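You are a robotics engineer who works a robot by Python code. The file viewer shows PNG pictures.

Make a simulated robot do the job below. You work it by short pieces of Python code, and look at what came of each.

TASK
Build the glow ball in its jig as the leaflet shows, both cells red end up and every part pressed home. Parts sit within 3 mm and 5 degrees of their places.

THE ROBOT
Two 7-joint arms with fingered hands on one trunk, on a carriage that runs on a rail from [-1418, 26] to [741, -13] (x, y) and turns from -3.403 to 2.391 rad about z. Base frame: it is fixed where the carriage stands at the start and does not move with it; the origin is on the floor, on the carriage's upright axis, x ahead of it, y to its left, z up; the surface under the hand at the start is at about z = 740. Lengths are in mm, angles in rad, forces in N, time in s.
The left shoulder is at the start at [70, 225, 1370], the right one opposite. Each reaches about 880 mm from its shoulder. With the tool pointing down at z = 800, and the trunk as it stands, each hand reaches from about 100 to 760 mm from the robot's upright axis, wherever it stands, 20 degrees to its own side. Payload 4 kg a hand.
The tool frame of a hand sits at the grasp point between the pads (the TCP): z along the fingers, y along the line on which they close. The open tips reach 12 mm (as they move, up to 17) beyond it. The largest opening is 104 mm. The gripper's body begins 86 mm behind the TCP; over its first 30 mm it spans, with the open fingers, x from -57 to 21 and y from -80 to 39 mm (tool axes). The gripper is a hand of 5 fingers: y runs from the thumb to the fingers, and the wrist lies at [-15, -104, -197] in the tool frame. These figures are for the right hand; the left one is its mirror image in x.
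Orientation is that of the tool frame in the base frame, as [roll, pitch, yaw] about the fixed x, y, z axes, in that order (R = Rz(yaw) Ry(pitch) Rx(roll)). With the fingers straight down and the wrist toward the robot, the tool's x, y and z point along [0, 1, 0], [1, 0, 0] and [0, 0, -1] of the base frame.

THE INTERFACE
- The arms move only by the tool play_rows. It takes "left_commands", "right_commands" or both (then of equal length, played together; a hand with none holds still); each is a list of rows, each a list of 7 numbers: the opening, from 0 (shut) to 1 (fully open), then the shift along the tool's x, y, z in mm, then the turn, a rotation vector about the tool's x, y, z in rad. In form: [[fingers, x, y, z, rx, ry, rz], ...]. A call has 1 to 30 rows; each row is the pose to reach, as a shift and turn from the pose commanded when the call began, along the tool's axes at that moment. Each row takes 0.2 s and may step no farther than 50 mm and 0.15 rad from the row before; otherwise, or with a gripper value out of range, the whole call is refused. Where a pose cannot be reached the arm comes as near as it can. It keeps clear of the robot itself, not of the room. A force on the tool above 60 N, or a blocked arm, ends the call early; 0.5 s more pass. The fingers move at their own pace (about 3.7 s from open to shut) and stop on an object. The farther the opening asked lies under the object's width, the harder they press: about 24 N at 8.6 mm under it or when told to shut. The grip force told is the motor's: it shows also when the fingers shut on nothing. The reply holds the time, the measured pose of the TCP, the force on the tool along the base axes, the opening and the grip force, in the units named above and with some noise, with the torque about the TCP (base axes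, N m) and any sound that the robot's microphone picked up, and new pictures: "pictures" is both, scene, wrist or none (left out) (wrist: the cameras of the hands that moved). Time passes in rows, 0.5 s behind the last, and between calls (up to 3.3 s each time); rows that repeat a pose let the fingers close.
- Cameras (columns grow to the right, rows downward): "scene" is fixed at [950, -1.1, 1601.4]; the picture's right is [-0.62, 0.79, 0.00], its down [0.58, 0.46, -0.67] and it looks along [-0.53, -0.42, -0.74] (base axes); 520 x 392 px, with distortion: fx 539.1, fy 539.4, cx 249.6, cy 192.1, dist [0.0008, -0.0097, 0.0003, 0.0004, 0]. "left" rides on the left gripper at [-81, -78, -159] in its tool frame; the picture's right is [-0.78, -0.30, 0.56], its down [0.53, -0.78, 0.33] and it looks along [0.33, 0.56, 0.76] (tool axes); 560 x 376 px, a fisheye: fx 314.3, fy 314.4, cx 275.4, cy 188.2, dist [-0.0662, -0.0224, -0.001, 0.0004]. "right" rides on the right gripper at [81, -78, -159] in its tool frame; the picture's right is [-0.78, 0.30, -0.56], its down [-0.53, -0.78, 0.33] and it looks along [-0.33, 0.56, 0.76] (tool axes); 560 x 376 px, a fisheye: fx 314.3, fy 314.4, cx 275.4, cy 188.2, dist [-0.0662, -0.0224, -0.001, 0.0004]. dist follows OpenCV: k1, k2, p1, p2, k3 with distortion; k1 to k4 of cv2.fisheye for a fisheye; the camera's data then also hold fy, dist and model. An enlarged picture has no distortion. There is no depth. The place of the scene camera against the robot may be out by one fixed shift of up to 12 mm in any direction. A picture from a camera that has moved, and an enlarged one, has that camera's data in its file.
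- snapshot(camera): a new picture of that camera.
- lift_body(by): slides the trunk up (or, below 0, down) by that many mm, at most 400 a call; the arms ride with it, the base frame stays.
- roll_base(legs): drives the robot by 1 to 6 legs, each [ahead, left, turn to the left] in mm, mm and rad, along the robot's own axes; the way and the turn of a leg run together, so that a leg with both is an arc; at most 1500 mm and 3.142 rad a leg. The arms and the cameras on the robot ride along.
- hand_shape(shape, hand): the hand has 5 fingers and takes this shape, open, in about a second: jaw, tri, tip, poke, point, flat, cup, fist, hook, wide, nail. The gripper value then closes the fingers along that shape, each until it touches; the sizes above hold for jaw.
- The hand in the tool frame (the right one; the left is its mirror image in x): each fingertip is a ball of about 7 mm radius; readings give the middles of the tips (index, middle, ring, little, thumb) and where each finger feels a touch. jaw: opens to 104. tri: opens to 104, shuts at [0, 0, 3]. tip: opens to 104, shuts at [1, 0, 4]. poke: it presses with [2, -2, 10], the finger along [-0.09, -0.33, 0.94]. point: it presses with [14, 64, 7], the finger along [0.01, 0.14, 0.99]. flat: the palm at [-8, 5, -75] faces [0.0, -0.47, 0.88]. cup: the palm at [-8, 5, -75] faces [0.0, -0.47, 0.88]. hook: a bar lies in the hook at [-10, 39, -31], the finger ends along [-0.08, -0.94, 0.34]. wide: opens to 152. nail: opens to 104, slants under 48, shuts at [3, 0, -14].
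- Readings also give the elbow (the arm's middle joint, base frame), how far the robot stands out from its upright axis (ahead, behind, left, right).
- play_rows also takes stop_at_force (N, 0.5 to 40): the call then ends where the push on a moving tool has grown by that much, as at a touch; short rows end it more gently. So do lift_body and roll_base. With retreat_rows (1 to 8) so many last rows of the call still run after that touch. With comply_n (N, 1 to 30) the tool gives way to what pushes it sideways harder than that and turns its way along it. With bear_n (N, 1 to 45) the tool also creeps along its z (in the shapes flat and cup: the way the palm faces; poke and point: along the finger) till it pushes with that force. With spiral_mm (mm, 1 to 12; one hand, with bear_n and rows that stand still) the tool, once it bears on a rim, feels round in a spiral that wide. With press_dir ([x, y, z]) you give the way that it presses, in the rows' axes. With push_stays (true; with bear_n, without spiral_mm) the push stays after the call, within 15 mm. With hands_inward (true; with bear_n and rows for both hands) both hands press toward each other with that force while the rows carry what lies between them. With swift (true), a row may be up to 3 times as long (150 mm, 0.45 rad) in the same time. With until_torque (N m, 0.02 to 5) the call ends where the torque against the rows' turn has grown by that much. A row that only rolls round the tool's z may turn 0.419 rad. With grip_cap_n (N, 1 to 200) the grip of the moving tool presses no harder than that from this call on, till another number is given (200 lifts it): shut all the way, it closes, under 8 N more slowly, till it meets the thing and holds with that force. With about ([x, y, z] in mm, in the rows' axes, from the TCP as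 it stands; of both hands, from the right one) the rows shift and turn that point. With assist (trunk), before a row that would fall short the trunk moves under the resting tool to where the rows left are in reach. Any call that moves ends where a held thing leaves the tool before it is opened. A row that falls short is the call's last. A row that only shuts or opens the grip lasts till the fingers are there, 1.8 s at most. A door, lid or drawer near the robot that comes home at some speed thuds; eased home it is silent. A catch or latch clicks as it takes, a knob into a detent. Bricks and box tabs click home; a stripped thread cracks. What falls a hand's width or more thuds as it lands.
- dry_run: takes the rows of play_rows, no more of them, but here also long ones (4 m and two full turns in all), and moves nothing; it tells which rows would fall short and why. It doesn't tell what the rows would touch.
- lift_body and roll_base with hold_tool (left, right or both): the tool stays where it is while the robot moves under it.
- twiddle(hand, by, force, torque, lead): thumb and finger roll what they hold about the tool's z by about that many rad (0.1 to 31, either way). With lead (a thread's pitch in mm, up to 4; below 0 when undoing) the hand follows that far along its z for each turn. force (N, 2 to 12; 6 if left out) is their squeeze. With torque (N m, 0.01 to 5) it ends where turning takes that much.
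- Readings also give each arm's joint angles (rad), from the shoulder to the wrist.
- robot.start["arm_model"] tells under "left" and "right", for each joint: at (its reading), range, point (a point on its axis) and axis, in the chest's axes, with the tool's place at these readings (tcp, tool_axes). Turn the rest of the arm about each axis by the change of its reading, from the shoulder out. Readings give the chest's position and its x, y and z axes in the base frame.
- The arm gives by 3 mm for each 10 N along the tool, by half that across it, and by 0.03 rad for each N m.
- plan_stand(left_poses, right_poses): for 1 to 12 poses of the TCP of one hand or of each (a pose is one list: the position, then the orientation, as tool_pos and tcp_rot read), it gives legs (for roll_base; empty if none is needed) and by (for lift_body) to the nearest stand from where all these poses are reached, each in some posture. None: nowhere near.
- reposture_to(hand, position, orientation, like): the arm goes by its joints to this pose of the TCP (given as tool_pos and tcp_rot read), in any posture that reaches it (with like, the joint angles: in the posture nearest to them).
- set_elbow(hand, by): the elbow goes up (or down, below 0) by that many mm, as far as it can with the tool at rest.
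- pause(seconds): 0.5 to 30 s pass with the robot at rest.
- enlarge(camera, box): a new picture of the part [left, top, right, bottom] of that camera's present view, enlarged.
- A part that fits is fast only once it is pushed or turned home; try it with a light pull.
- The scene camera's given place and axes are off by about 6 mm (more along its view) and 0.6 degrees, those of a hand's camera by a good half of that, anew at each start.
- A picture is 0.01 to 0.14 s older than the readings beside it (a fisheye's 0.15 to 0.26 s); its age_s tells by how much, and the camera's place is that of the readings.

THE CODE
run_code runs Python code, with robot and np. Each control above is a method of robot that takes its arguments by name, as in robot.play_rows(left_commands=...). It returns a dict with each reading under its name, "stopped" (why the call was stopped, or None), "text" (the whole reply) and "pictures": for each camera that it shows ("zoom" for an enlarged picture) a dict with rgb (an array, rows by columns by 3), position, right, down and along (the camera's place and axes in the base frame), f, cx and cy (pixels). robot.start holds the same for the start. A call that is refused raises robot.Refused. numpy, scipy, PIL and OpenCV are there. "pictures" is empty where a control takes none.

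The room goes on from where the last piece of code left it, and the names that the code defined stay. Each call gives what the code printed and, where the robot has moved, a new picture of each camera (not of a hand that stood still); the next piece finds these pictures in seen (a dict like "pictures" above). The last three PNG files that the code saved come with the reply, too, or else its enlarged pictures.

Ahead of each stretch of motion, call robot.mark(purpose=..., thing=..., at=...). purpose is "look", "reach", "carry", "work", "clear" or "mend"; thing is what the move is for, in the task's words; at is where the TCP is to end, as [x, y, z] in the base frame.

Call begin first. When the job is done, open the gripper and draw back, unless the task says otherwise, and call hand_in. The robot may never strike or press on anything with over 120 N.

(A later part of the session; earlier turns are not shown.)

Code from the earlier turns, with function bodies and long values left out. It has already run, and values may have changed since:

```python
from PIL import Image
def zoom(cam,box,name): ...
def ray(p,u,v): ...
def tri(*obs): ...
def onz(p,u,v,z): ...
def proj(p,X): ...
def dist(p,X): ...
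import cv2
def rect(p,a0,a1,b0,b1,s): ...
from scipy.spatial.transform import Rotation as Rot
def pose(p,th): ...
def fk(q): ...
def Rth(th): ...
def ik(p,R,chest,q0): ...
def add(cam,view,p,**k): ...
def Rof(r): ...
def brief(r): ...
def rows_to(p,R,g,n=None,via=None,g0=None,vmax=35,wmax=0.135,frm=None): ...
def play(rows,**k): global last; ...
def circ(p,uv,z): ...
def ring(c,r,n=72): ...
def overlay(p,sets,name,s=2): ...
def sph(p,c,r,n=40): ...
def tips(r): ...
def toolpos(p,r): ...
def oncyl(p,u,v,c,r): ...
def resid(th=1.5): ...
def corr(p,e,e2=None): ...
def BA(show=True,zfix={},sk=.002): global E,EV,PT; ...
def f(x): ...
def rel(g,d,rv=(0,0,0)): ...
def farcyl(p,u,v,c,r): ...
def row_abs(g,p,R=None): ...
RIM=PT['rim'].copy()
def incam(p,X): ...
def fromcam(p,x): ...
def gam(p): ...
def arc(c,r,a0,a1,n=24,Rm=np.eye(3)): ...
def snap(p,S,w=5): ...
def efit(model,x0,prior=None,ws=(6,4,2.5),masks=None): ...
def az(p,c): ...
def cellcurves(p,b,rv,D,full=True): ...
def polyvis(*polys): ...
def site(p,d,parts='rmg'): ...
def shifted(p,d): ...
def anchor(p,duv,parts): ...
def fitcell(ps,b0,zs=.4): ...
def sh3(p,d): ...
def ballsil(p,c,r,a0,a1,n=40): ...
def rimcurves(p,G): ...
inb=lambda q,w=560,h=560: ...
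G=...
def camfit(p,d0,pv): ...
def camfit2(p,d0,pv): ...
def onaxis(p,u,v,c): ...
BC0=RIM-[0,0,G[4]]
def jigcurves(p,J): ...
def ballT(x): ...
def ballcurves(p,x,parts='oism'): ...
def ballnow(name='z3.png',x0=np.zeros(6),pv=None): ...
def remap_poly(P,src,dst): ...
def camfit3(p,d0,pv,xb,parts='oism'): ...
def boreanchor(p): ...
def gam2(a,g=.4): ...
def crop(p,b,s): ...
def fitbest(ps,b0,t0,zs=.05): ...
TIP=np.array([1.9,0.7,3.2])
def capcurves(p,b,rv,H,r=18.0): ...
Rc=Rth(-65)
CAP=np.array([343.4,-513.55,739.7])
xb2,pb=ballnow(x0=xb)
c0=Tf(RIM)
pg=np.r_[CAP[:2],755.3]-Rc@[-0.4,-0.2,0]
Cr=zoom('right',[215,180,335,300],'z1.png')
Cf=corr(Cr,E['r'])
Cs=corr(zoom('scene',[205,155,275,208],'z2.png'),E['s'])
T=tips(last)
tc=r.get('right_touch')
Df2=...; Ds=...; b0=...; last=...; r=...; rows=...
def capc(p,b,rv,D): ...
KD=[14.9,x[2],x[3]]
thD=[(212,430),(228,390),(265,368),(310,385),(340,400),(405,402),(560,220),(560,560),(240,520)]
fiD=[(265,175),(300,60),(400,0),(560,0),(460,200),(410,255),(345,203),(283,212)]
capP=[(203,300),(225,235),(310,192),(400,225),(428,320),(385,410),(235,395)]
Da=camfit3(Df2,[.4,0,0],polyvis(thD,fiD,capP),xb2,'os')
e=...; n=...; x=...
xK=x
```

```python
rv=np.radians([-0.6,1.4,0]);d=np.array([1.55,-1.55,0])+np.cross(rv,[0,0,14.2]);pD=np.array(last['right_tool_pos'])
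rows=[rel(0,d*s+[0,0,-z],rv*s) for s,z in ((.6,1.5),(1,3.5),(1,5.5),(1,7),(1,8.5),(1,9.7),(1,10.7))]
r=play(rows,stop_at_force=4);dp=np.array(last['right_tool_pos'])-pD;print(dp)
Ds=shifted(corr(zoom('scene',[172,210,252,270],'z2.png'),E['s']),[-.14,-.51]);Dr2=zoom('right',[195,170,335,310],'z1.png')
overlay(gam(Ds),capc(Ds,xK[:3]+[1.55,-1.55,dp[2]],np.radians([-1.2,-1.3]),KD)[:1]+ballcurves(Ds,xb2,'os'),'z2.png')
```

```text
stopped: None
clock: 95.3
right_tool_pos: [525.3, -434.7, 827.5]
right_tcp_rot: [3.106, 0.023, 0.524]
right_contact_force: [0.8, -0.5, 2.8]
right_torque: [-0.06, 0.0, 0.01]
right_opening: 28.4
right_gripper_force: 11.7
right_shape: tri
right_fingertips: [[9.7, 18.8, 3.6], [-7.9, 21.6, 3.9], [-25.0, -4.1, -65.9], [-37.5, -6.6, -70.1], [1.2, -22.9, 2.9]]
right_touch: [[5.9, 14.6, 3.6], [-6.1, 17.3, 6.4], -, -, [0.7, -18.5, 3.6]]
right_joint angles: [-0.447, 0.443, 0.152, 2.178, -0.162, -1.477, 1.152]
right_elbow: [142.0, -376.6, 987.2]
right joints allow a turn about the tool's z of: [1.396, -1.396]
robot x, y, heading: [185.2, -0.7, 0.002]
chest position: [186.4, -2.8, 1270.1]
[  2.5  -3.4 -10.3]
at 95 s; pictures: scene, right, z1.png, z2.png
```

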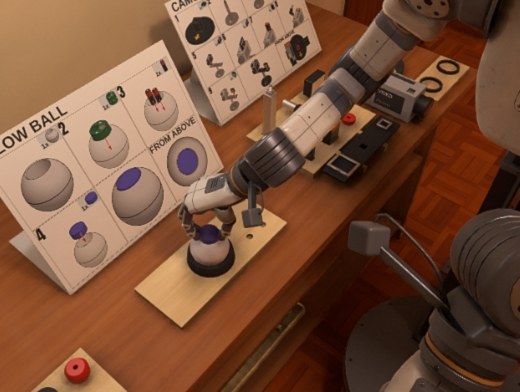

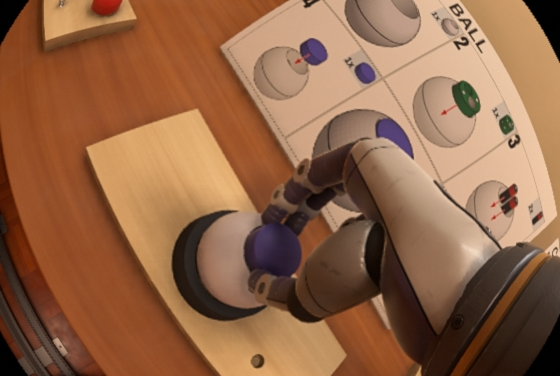

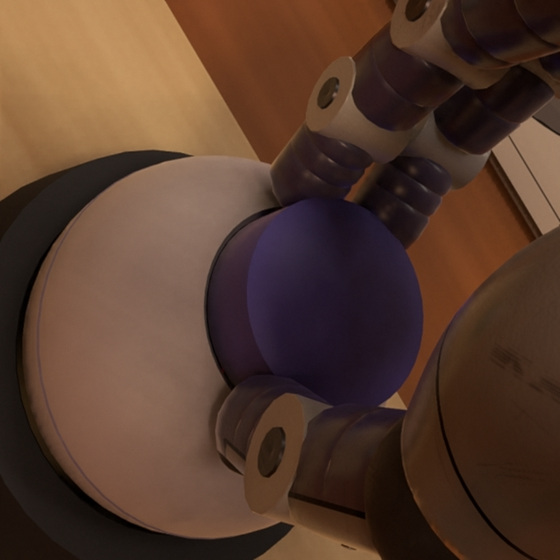

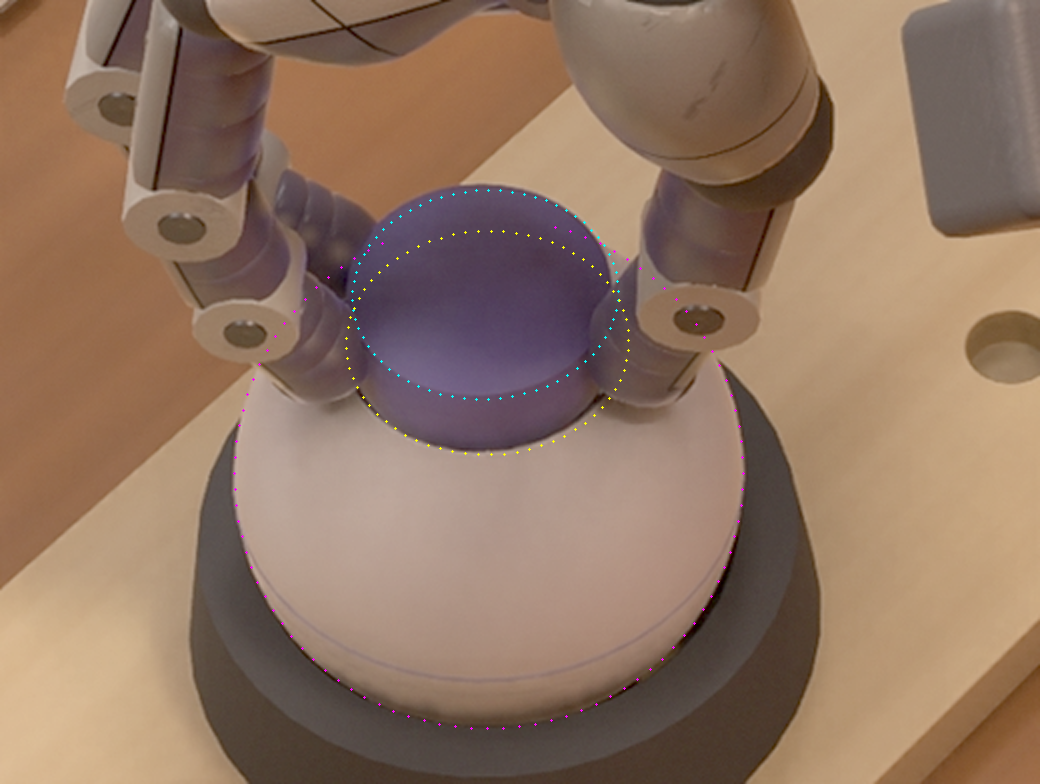

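```python
robot.mark(purpose='clear',thing='purple cap',at=[524,-435,858])
r=play([rel(.42,[0,0,0])]+[rel(.42,[-dx,0,z]) for dx,z in ((0,4),(.3,14),(1,25),(1.5,31))])
robot.mark(purpose='work',thing='purple cap',at=[522.5,-435,829])
last=robot.hand_shape(shape='poke',hand='right');print(last['right_tool_pos'],last['right_tcp_rot'])
Ds=shifted(corr(zoom('scene',[172,215,252,275],'z2.png'),E['s']),[-.14,-.51]);Dr3=zoom('right',[165,200,295,330],'z1.png')
Image.fromarray(cv2.resize(gam(Dr3)['rgb'],None,fx=1.6,fy=1.6)).save('z1.png')
overlay(gam(Ds),ballcurves(Ds,xb2,'os'),'z2.png')
```

```text
stopped: None
clock: 97.3
right_tool_pos: [522.9, -433.7, 857.3]
right_tcp_rot: [3.107, 0.02, 0.522]
right_contact_force: [1.0, -0.2, 0.2]
right_torque: [0.02, 0.01, 0.01]
right_opening: 43.0
right_gripper_force: 0.0
right_shape: tri
right_fingertips: [[8.8, 28.6, 3.6], [-9.3, 29.2, 3.4], [-24.8, -6.9, -53.8], [-36.9, -8.2, -62.1], [0.2, -30.4, 3.3]]
right_joint angles: [-0.436, 0.457, 0.19, 2.257, -0.124, -1.562, 1.114]
right_elbow: [150.6, -382.9, 985.1]
right joints allow a turn about the tool's z of: [1.222, -1.396]
robot x, y, heading: [185.2, -0.7, 0.002]
chest position: [186.4, -2.8, 1270.1]
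[522.8, -433.6, 857.1] [3.109, 0.024, 0.522]
at 99 s; pictures: scene, right, z1.png, z2.png
```

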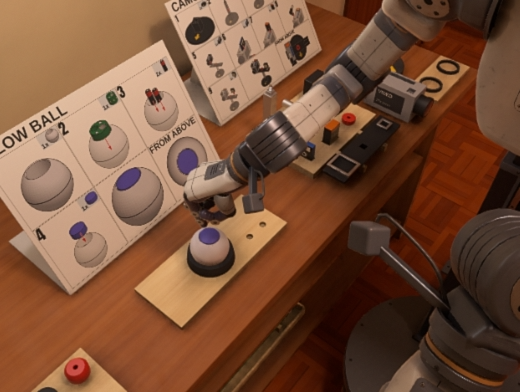

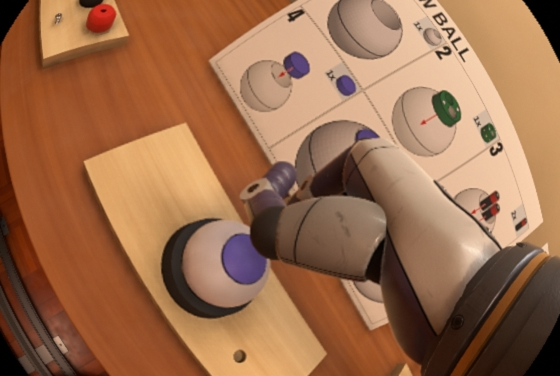

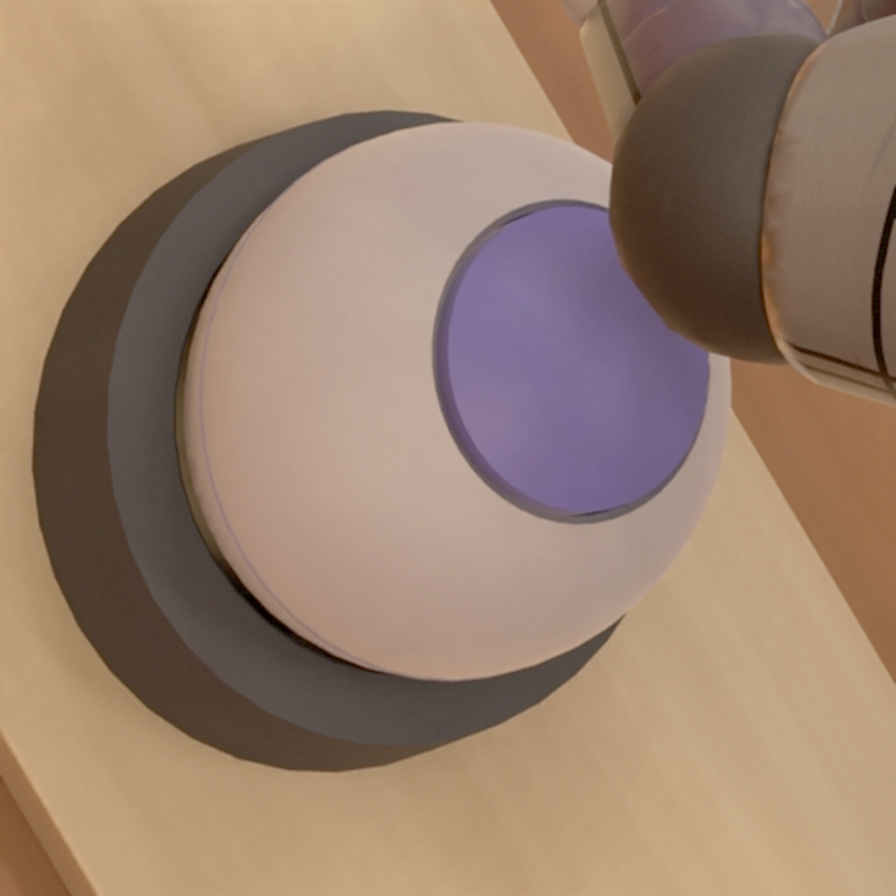

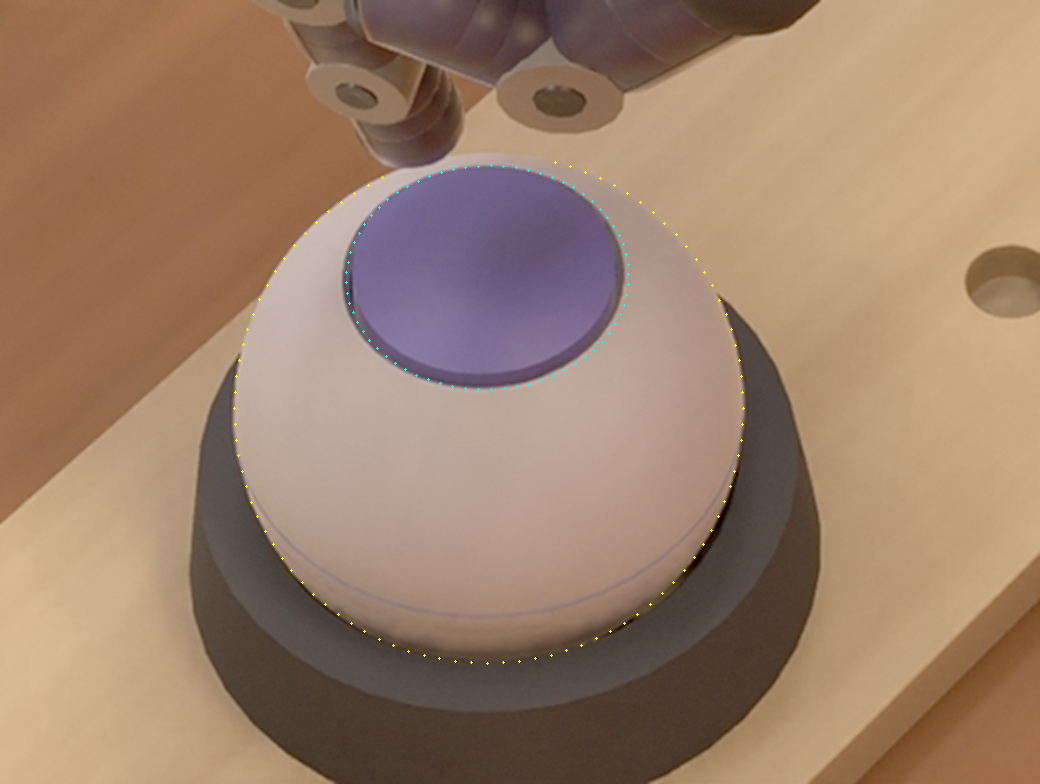

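```python
Rn=Rof(last);pp=np.array([523.6,-434.3,819+8.5])-Rn@TIP;print(pp)
robot.mark(purpose='work',thing='purple cap',at=(pp-[0,0,1.5]).tolist())
rows=[row_abs(0,pp+[dx,0,z]) for dx,z in [(.6,21),(0,16),(0,11),(0,6.5),(0,3),(0,1),(0,-.5),(0,-2),(-.4,-3.5),(-.8,-5),(-1.2,-6.5),(-1.6,-8),(-2,-9.5)]]
r=play(rows,stop_at_force=15)
Ds=shifted(corr(zoom('scene',[172,215,252,275],'z2.png'),E['s']),[-.14,-.51]);Dr3=zoom('right',[195,185,325,315],'z1.png')
overlay(gam(Ds),ballcurves(Ds,xb2,'os'),'z2.png')
```

```text
[ 521.61872557 -434.51225361  830.72017081]
stopped: stopped in row 13 (right hand): the force on the tool changed by as much as was asked; the commanded pose now lies on the row's line, as far along as the tool got
clock: 102.2
right_tool_pos: [524.4, -436.2, 831.1]
right_tcp_rot: [3.101, 0.014, 0.525]
right_contact_force: [0.4, 0.7, 3.2]
right_torque: [-0.02, -0.05, 0.01]
right_opening: 0.3
right_gripper_force: 0.0
right_shape: poke
right_fingertips: [[1.6, 0.0, 3.6], [-8.9, -3.1, -45.8], [-25.2, -7.2, -56.2], [-37.5, -8.3, -60.7], [5.6, -3.3, -41.4]]
right_touch: [[4.2, 3.4, 11.8], -, -, -, -]
right_joint angles: [-0.456, 0.445, 0.164, 2.192, -0.155, -1.475, 1.148]
right_elbow: [140.3, -378.1, 986.9]
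right joints allow a turn about the tool's z of: [1.396, -1.396]
robot x, y, heading: [185.2, -0.7, 0.002]
chest position: [186.3, -2.3, 1270.9]
heard: snap
stopped in row 13 (right hand): the force on the tool changed by as much as was asked; the commanded pose now lies on the row's line, as far along as the tool got
at 102 s; pictures: scene, right, z1.png, z2.png
```

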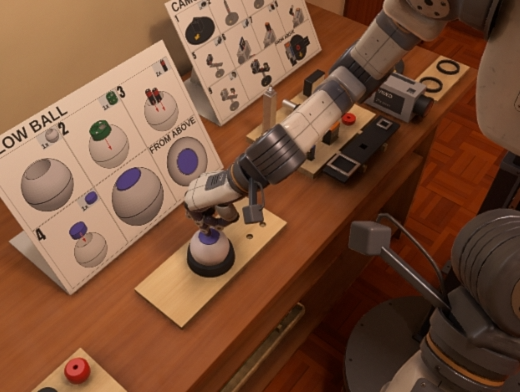

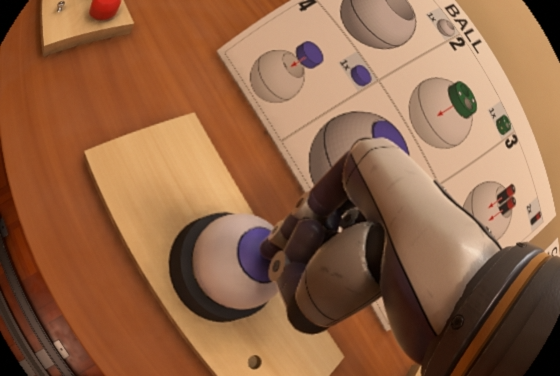

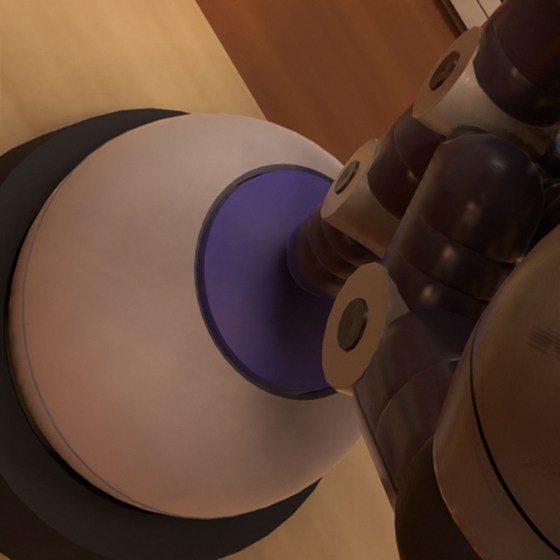

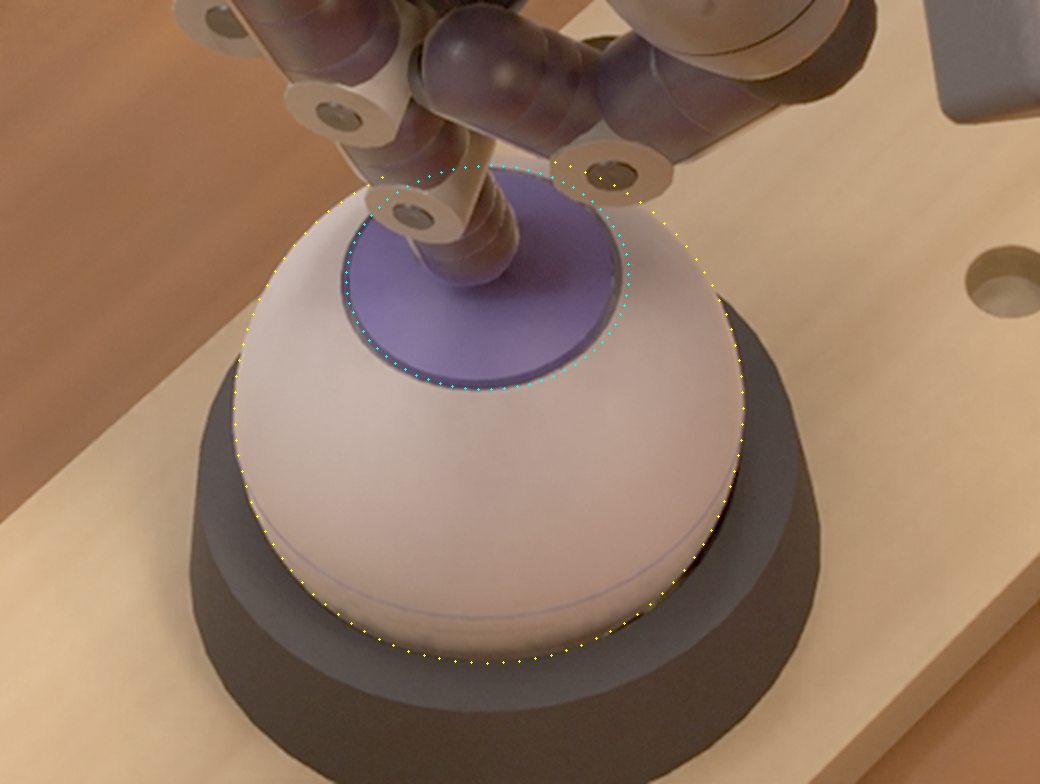

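```python
robot.mark(purpose='clear',thing='glow ball',at=[485,-400,935])
r=play([rel(0,d) for d in ([.3,-.3,3],[.3,-.3,11],[-1,1,27],[-8,7,50],[-19,17,73],[-31,28,92],[-39,36,104])])
last=robot.hand_shape(shape='jaw',hand='right');brief(last)
pf=shifted(corr(zoom('scene',[172,220,252,280],'z2.png'),E['s']),[-.14,-.51])
def bc(p,x):
    Tf,Rm=ballT(x);a=az(p,RIM);return [Tf(arc(RIM,G[0],a-105,a+105,60)),ballsil(p,BC0+x[:3],G[3],110,430,90)]
xf,e,n=efit(lambda x:[(pf,S) for S in bc(pf,x)],np.r_[xb2[:3],-.01,-.01,0],prior=lambda x:[x[2]*30,x[5]*1000],ws=(3,2,2));print('ball',xf[:3].round(2),np.degrees(xf[3:]).round(2),e,n)
Tf,Rm=ballT(xf)
h,e,n=efit(lambda h:[(pf,Tf(arc(RIM+[0,0,h[0]],18.2,0,360,80)))],[.6],ws=(2,2));print('cap edge over rim',h.round(2),e,n)
a_=zoom('scene',[0,30,330,340],'z3.png')
g0=robot.start['pictures']['scene']['rgb'];g1=robot.snapshot(camera='scene')['pictures']['scene']['rgb']
Image.fromarray(np.hstack([g0,g1])).save('z1.png')
```

```text
stopped: None
clock: 104.0
right_tool_pos: [491.9, -405.2, 924.7]
right_tcp_rot: [3.107, 0.025, 0.525]
right_contact_force: [-0.3, 0.4, 0.6]
right_torque: [0.05, -0.02, -0.01]
right_opening: 0.3
right_gripper_force: 0.1
right_shape: poke
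right_fingertips: [[1.6, 0.0, 3.6], [-8.9, -3.1, -45.8], [-25.2, -7.2, -56.2], [-37.5, -8.3, -60.7], [5.6, -3.3, -41.4]]
right_joint angles: [-0.457, 0.473, 0.218, 2.51, -0.099, -1.799, 1.086]
right_elbow: [140.2, -387.5, 993.3]
right hand out of reach, approached as far as the arm can: row 7 (row 7: joint 4 at its end (1 is at the shoulder); short by 14.0 mm and 0.0 rad)
right joints allow a turn about the tool's z of: [0.873, 0.0]
robot x, y, heading: [185.2, -0.7, 0.002]
chest position: [187.1, -4.0, 1270.9]
stopped: None
clock: 104.9
right_tool_pos: [492.1, -405.0, 924.5]
right_tcp_rot: [3.107, 0.025, 0.525]
right_contact_force: [0.4, -1.5, -0.3]
right_torque: [-0.03, 0.01, 0.0]
right_opening: 93.7
right_gripper_force: 0.2
right_shape: jaw
right_fingertips: [[3.3, 54.7, 3.5], [-11.7, 51.8, 4.2], [-28.9, 49.4, 1.5], [-43.4, 48.4, -14.8], [0.0, -56.5, 2.4]]
right_joint angles: [-0.457, 0.473, 0.218, 2.508, -0.098, -1.799, 1.084]
right_elbow: [140.2, -387.5, 993.3]
robot x, y, heading: [185.2, -0.7, 0.002]
chest position: [186.9, -3.9, 1270.9]
ball [-0.11 -0.95  0.  ] [-0.6 -0.6 -0. ] 0.24 151
cap edge over rim [0.46] 0.16 55
at 106 s; pictures: scene, right, z2.png, z3.png, z1.png
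```

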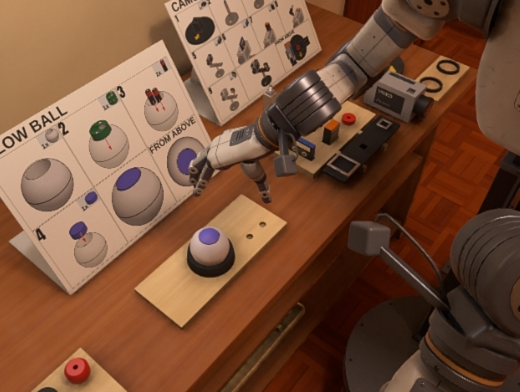

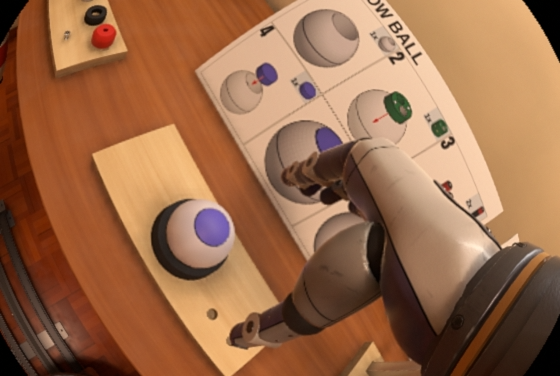

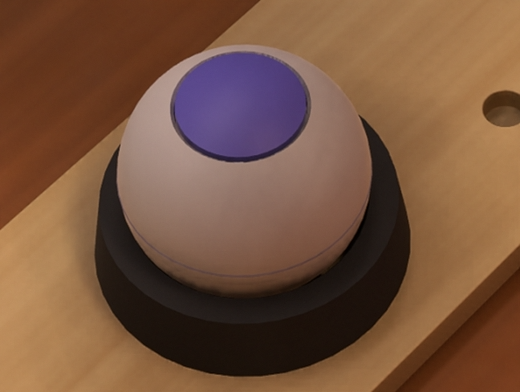

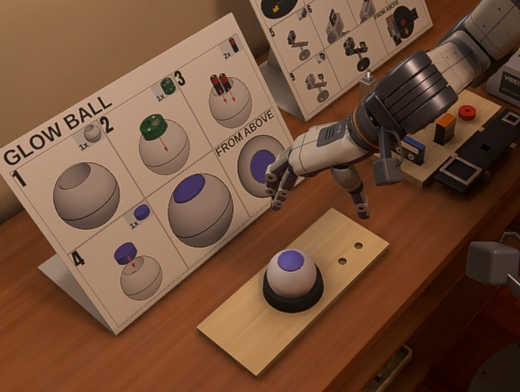

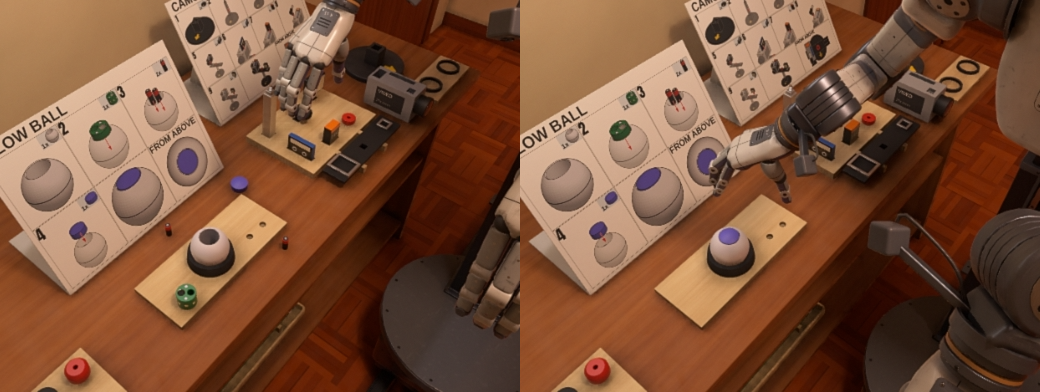

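Request:
hand_in()

```text
Handed in.
```

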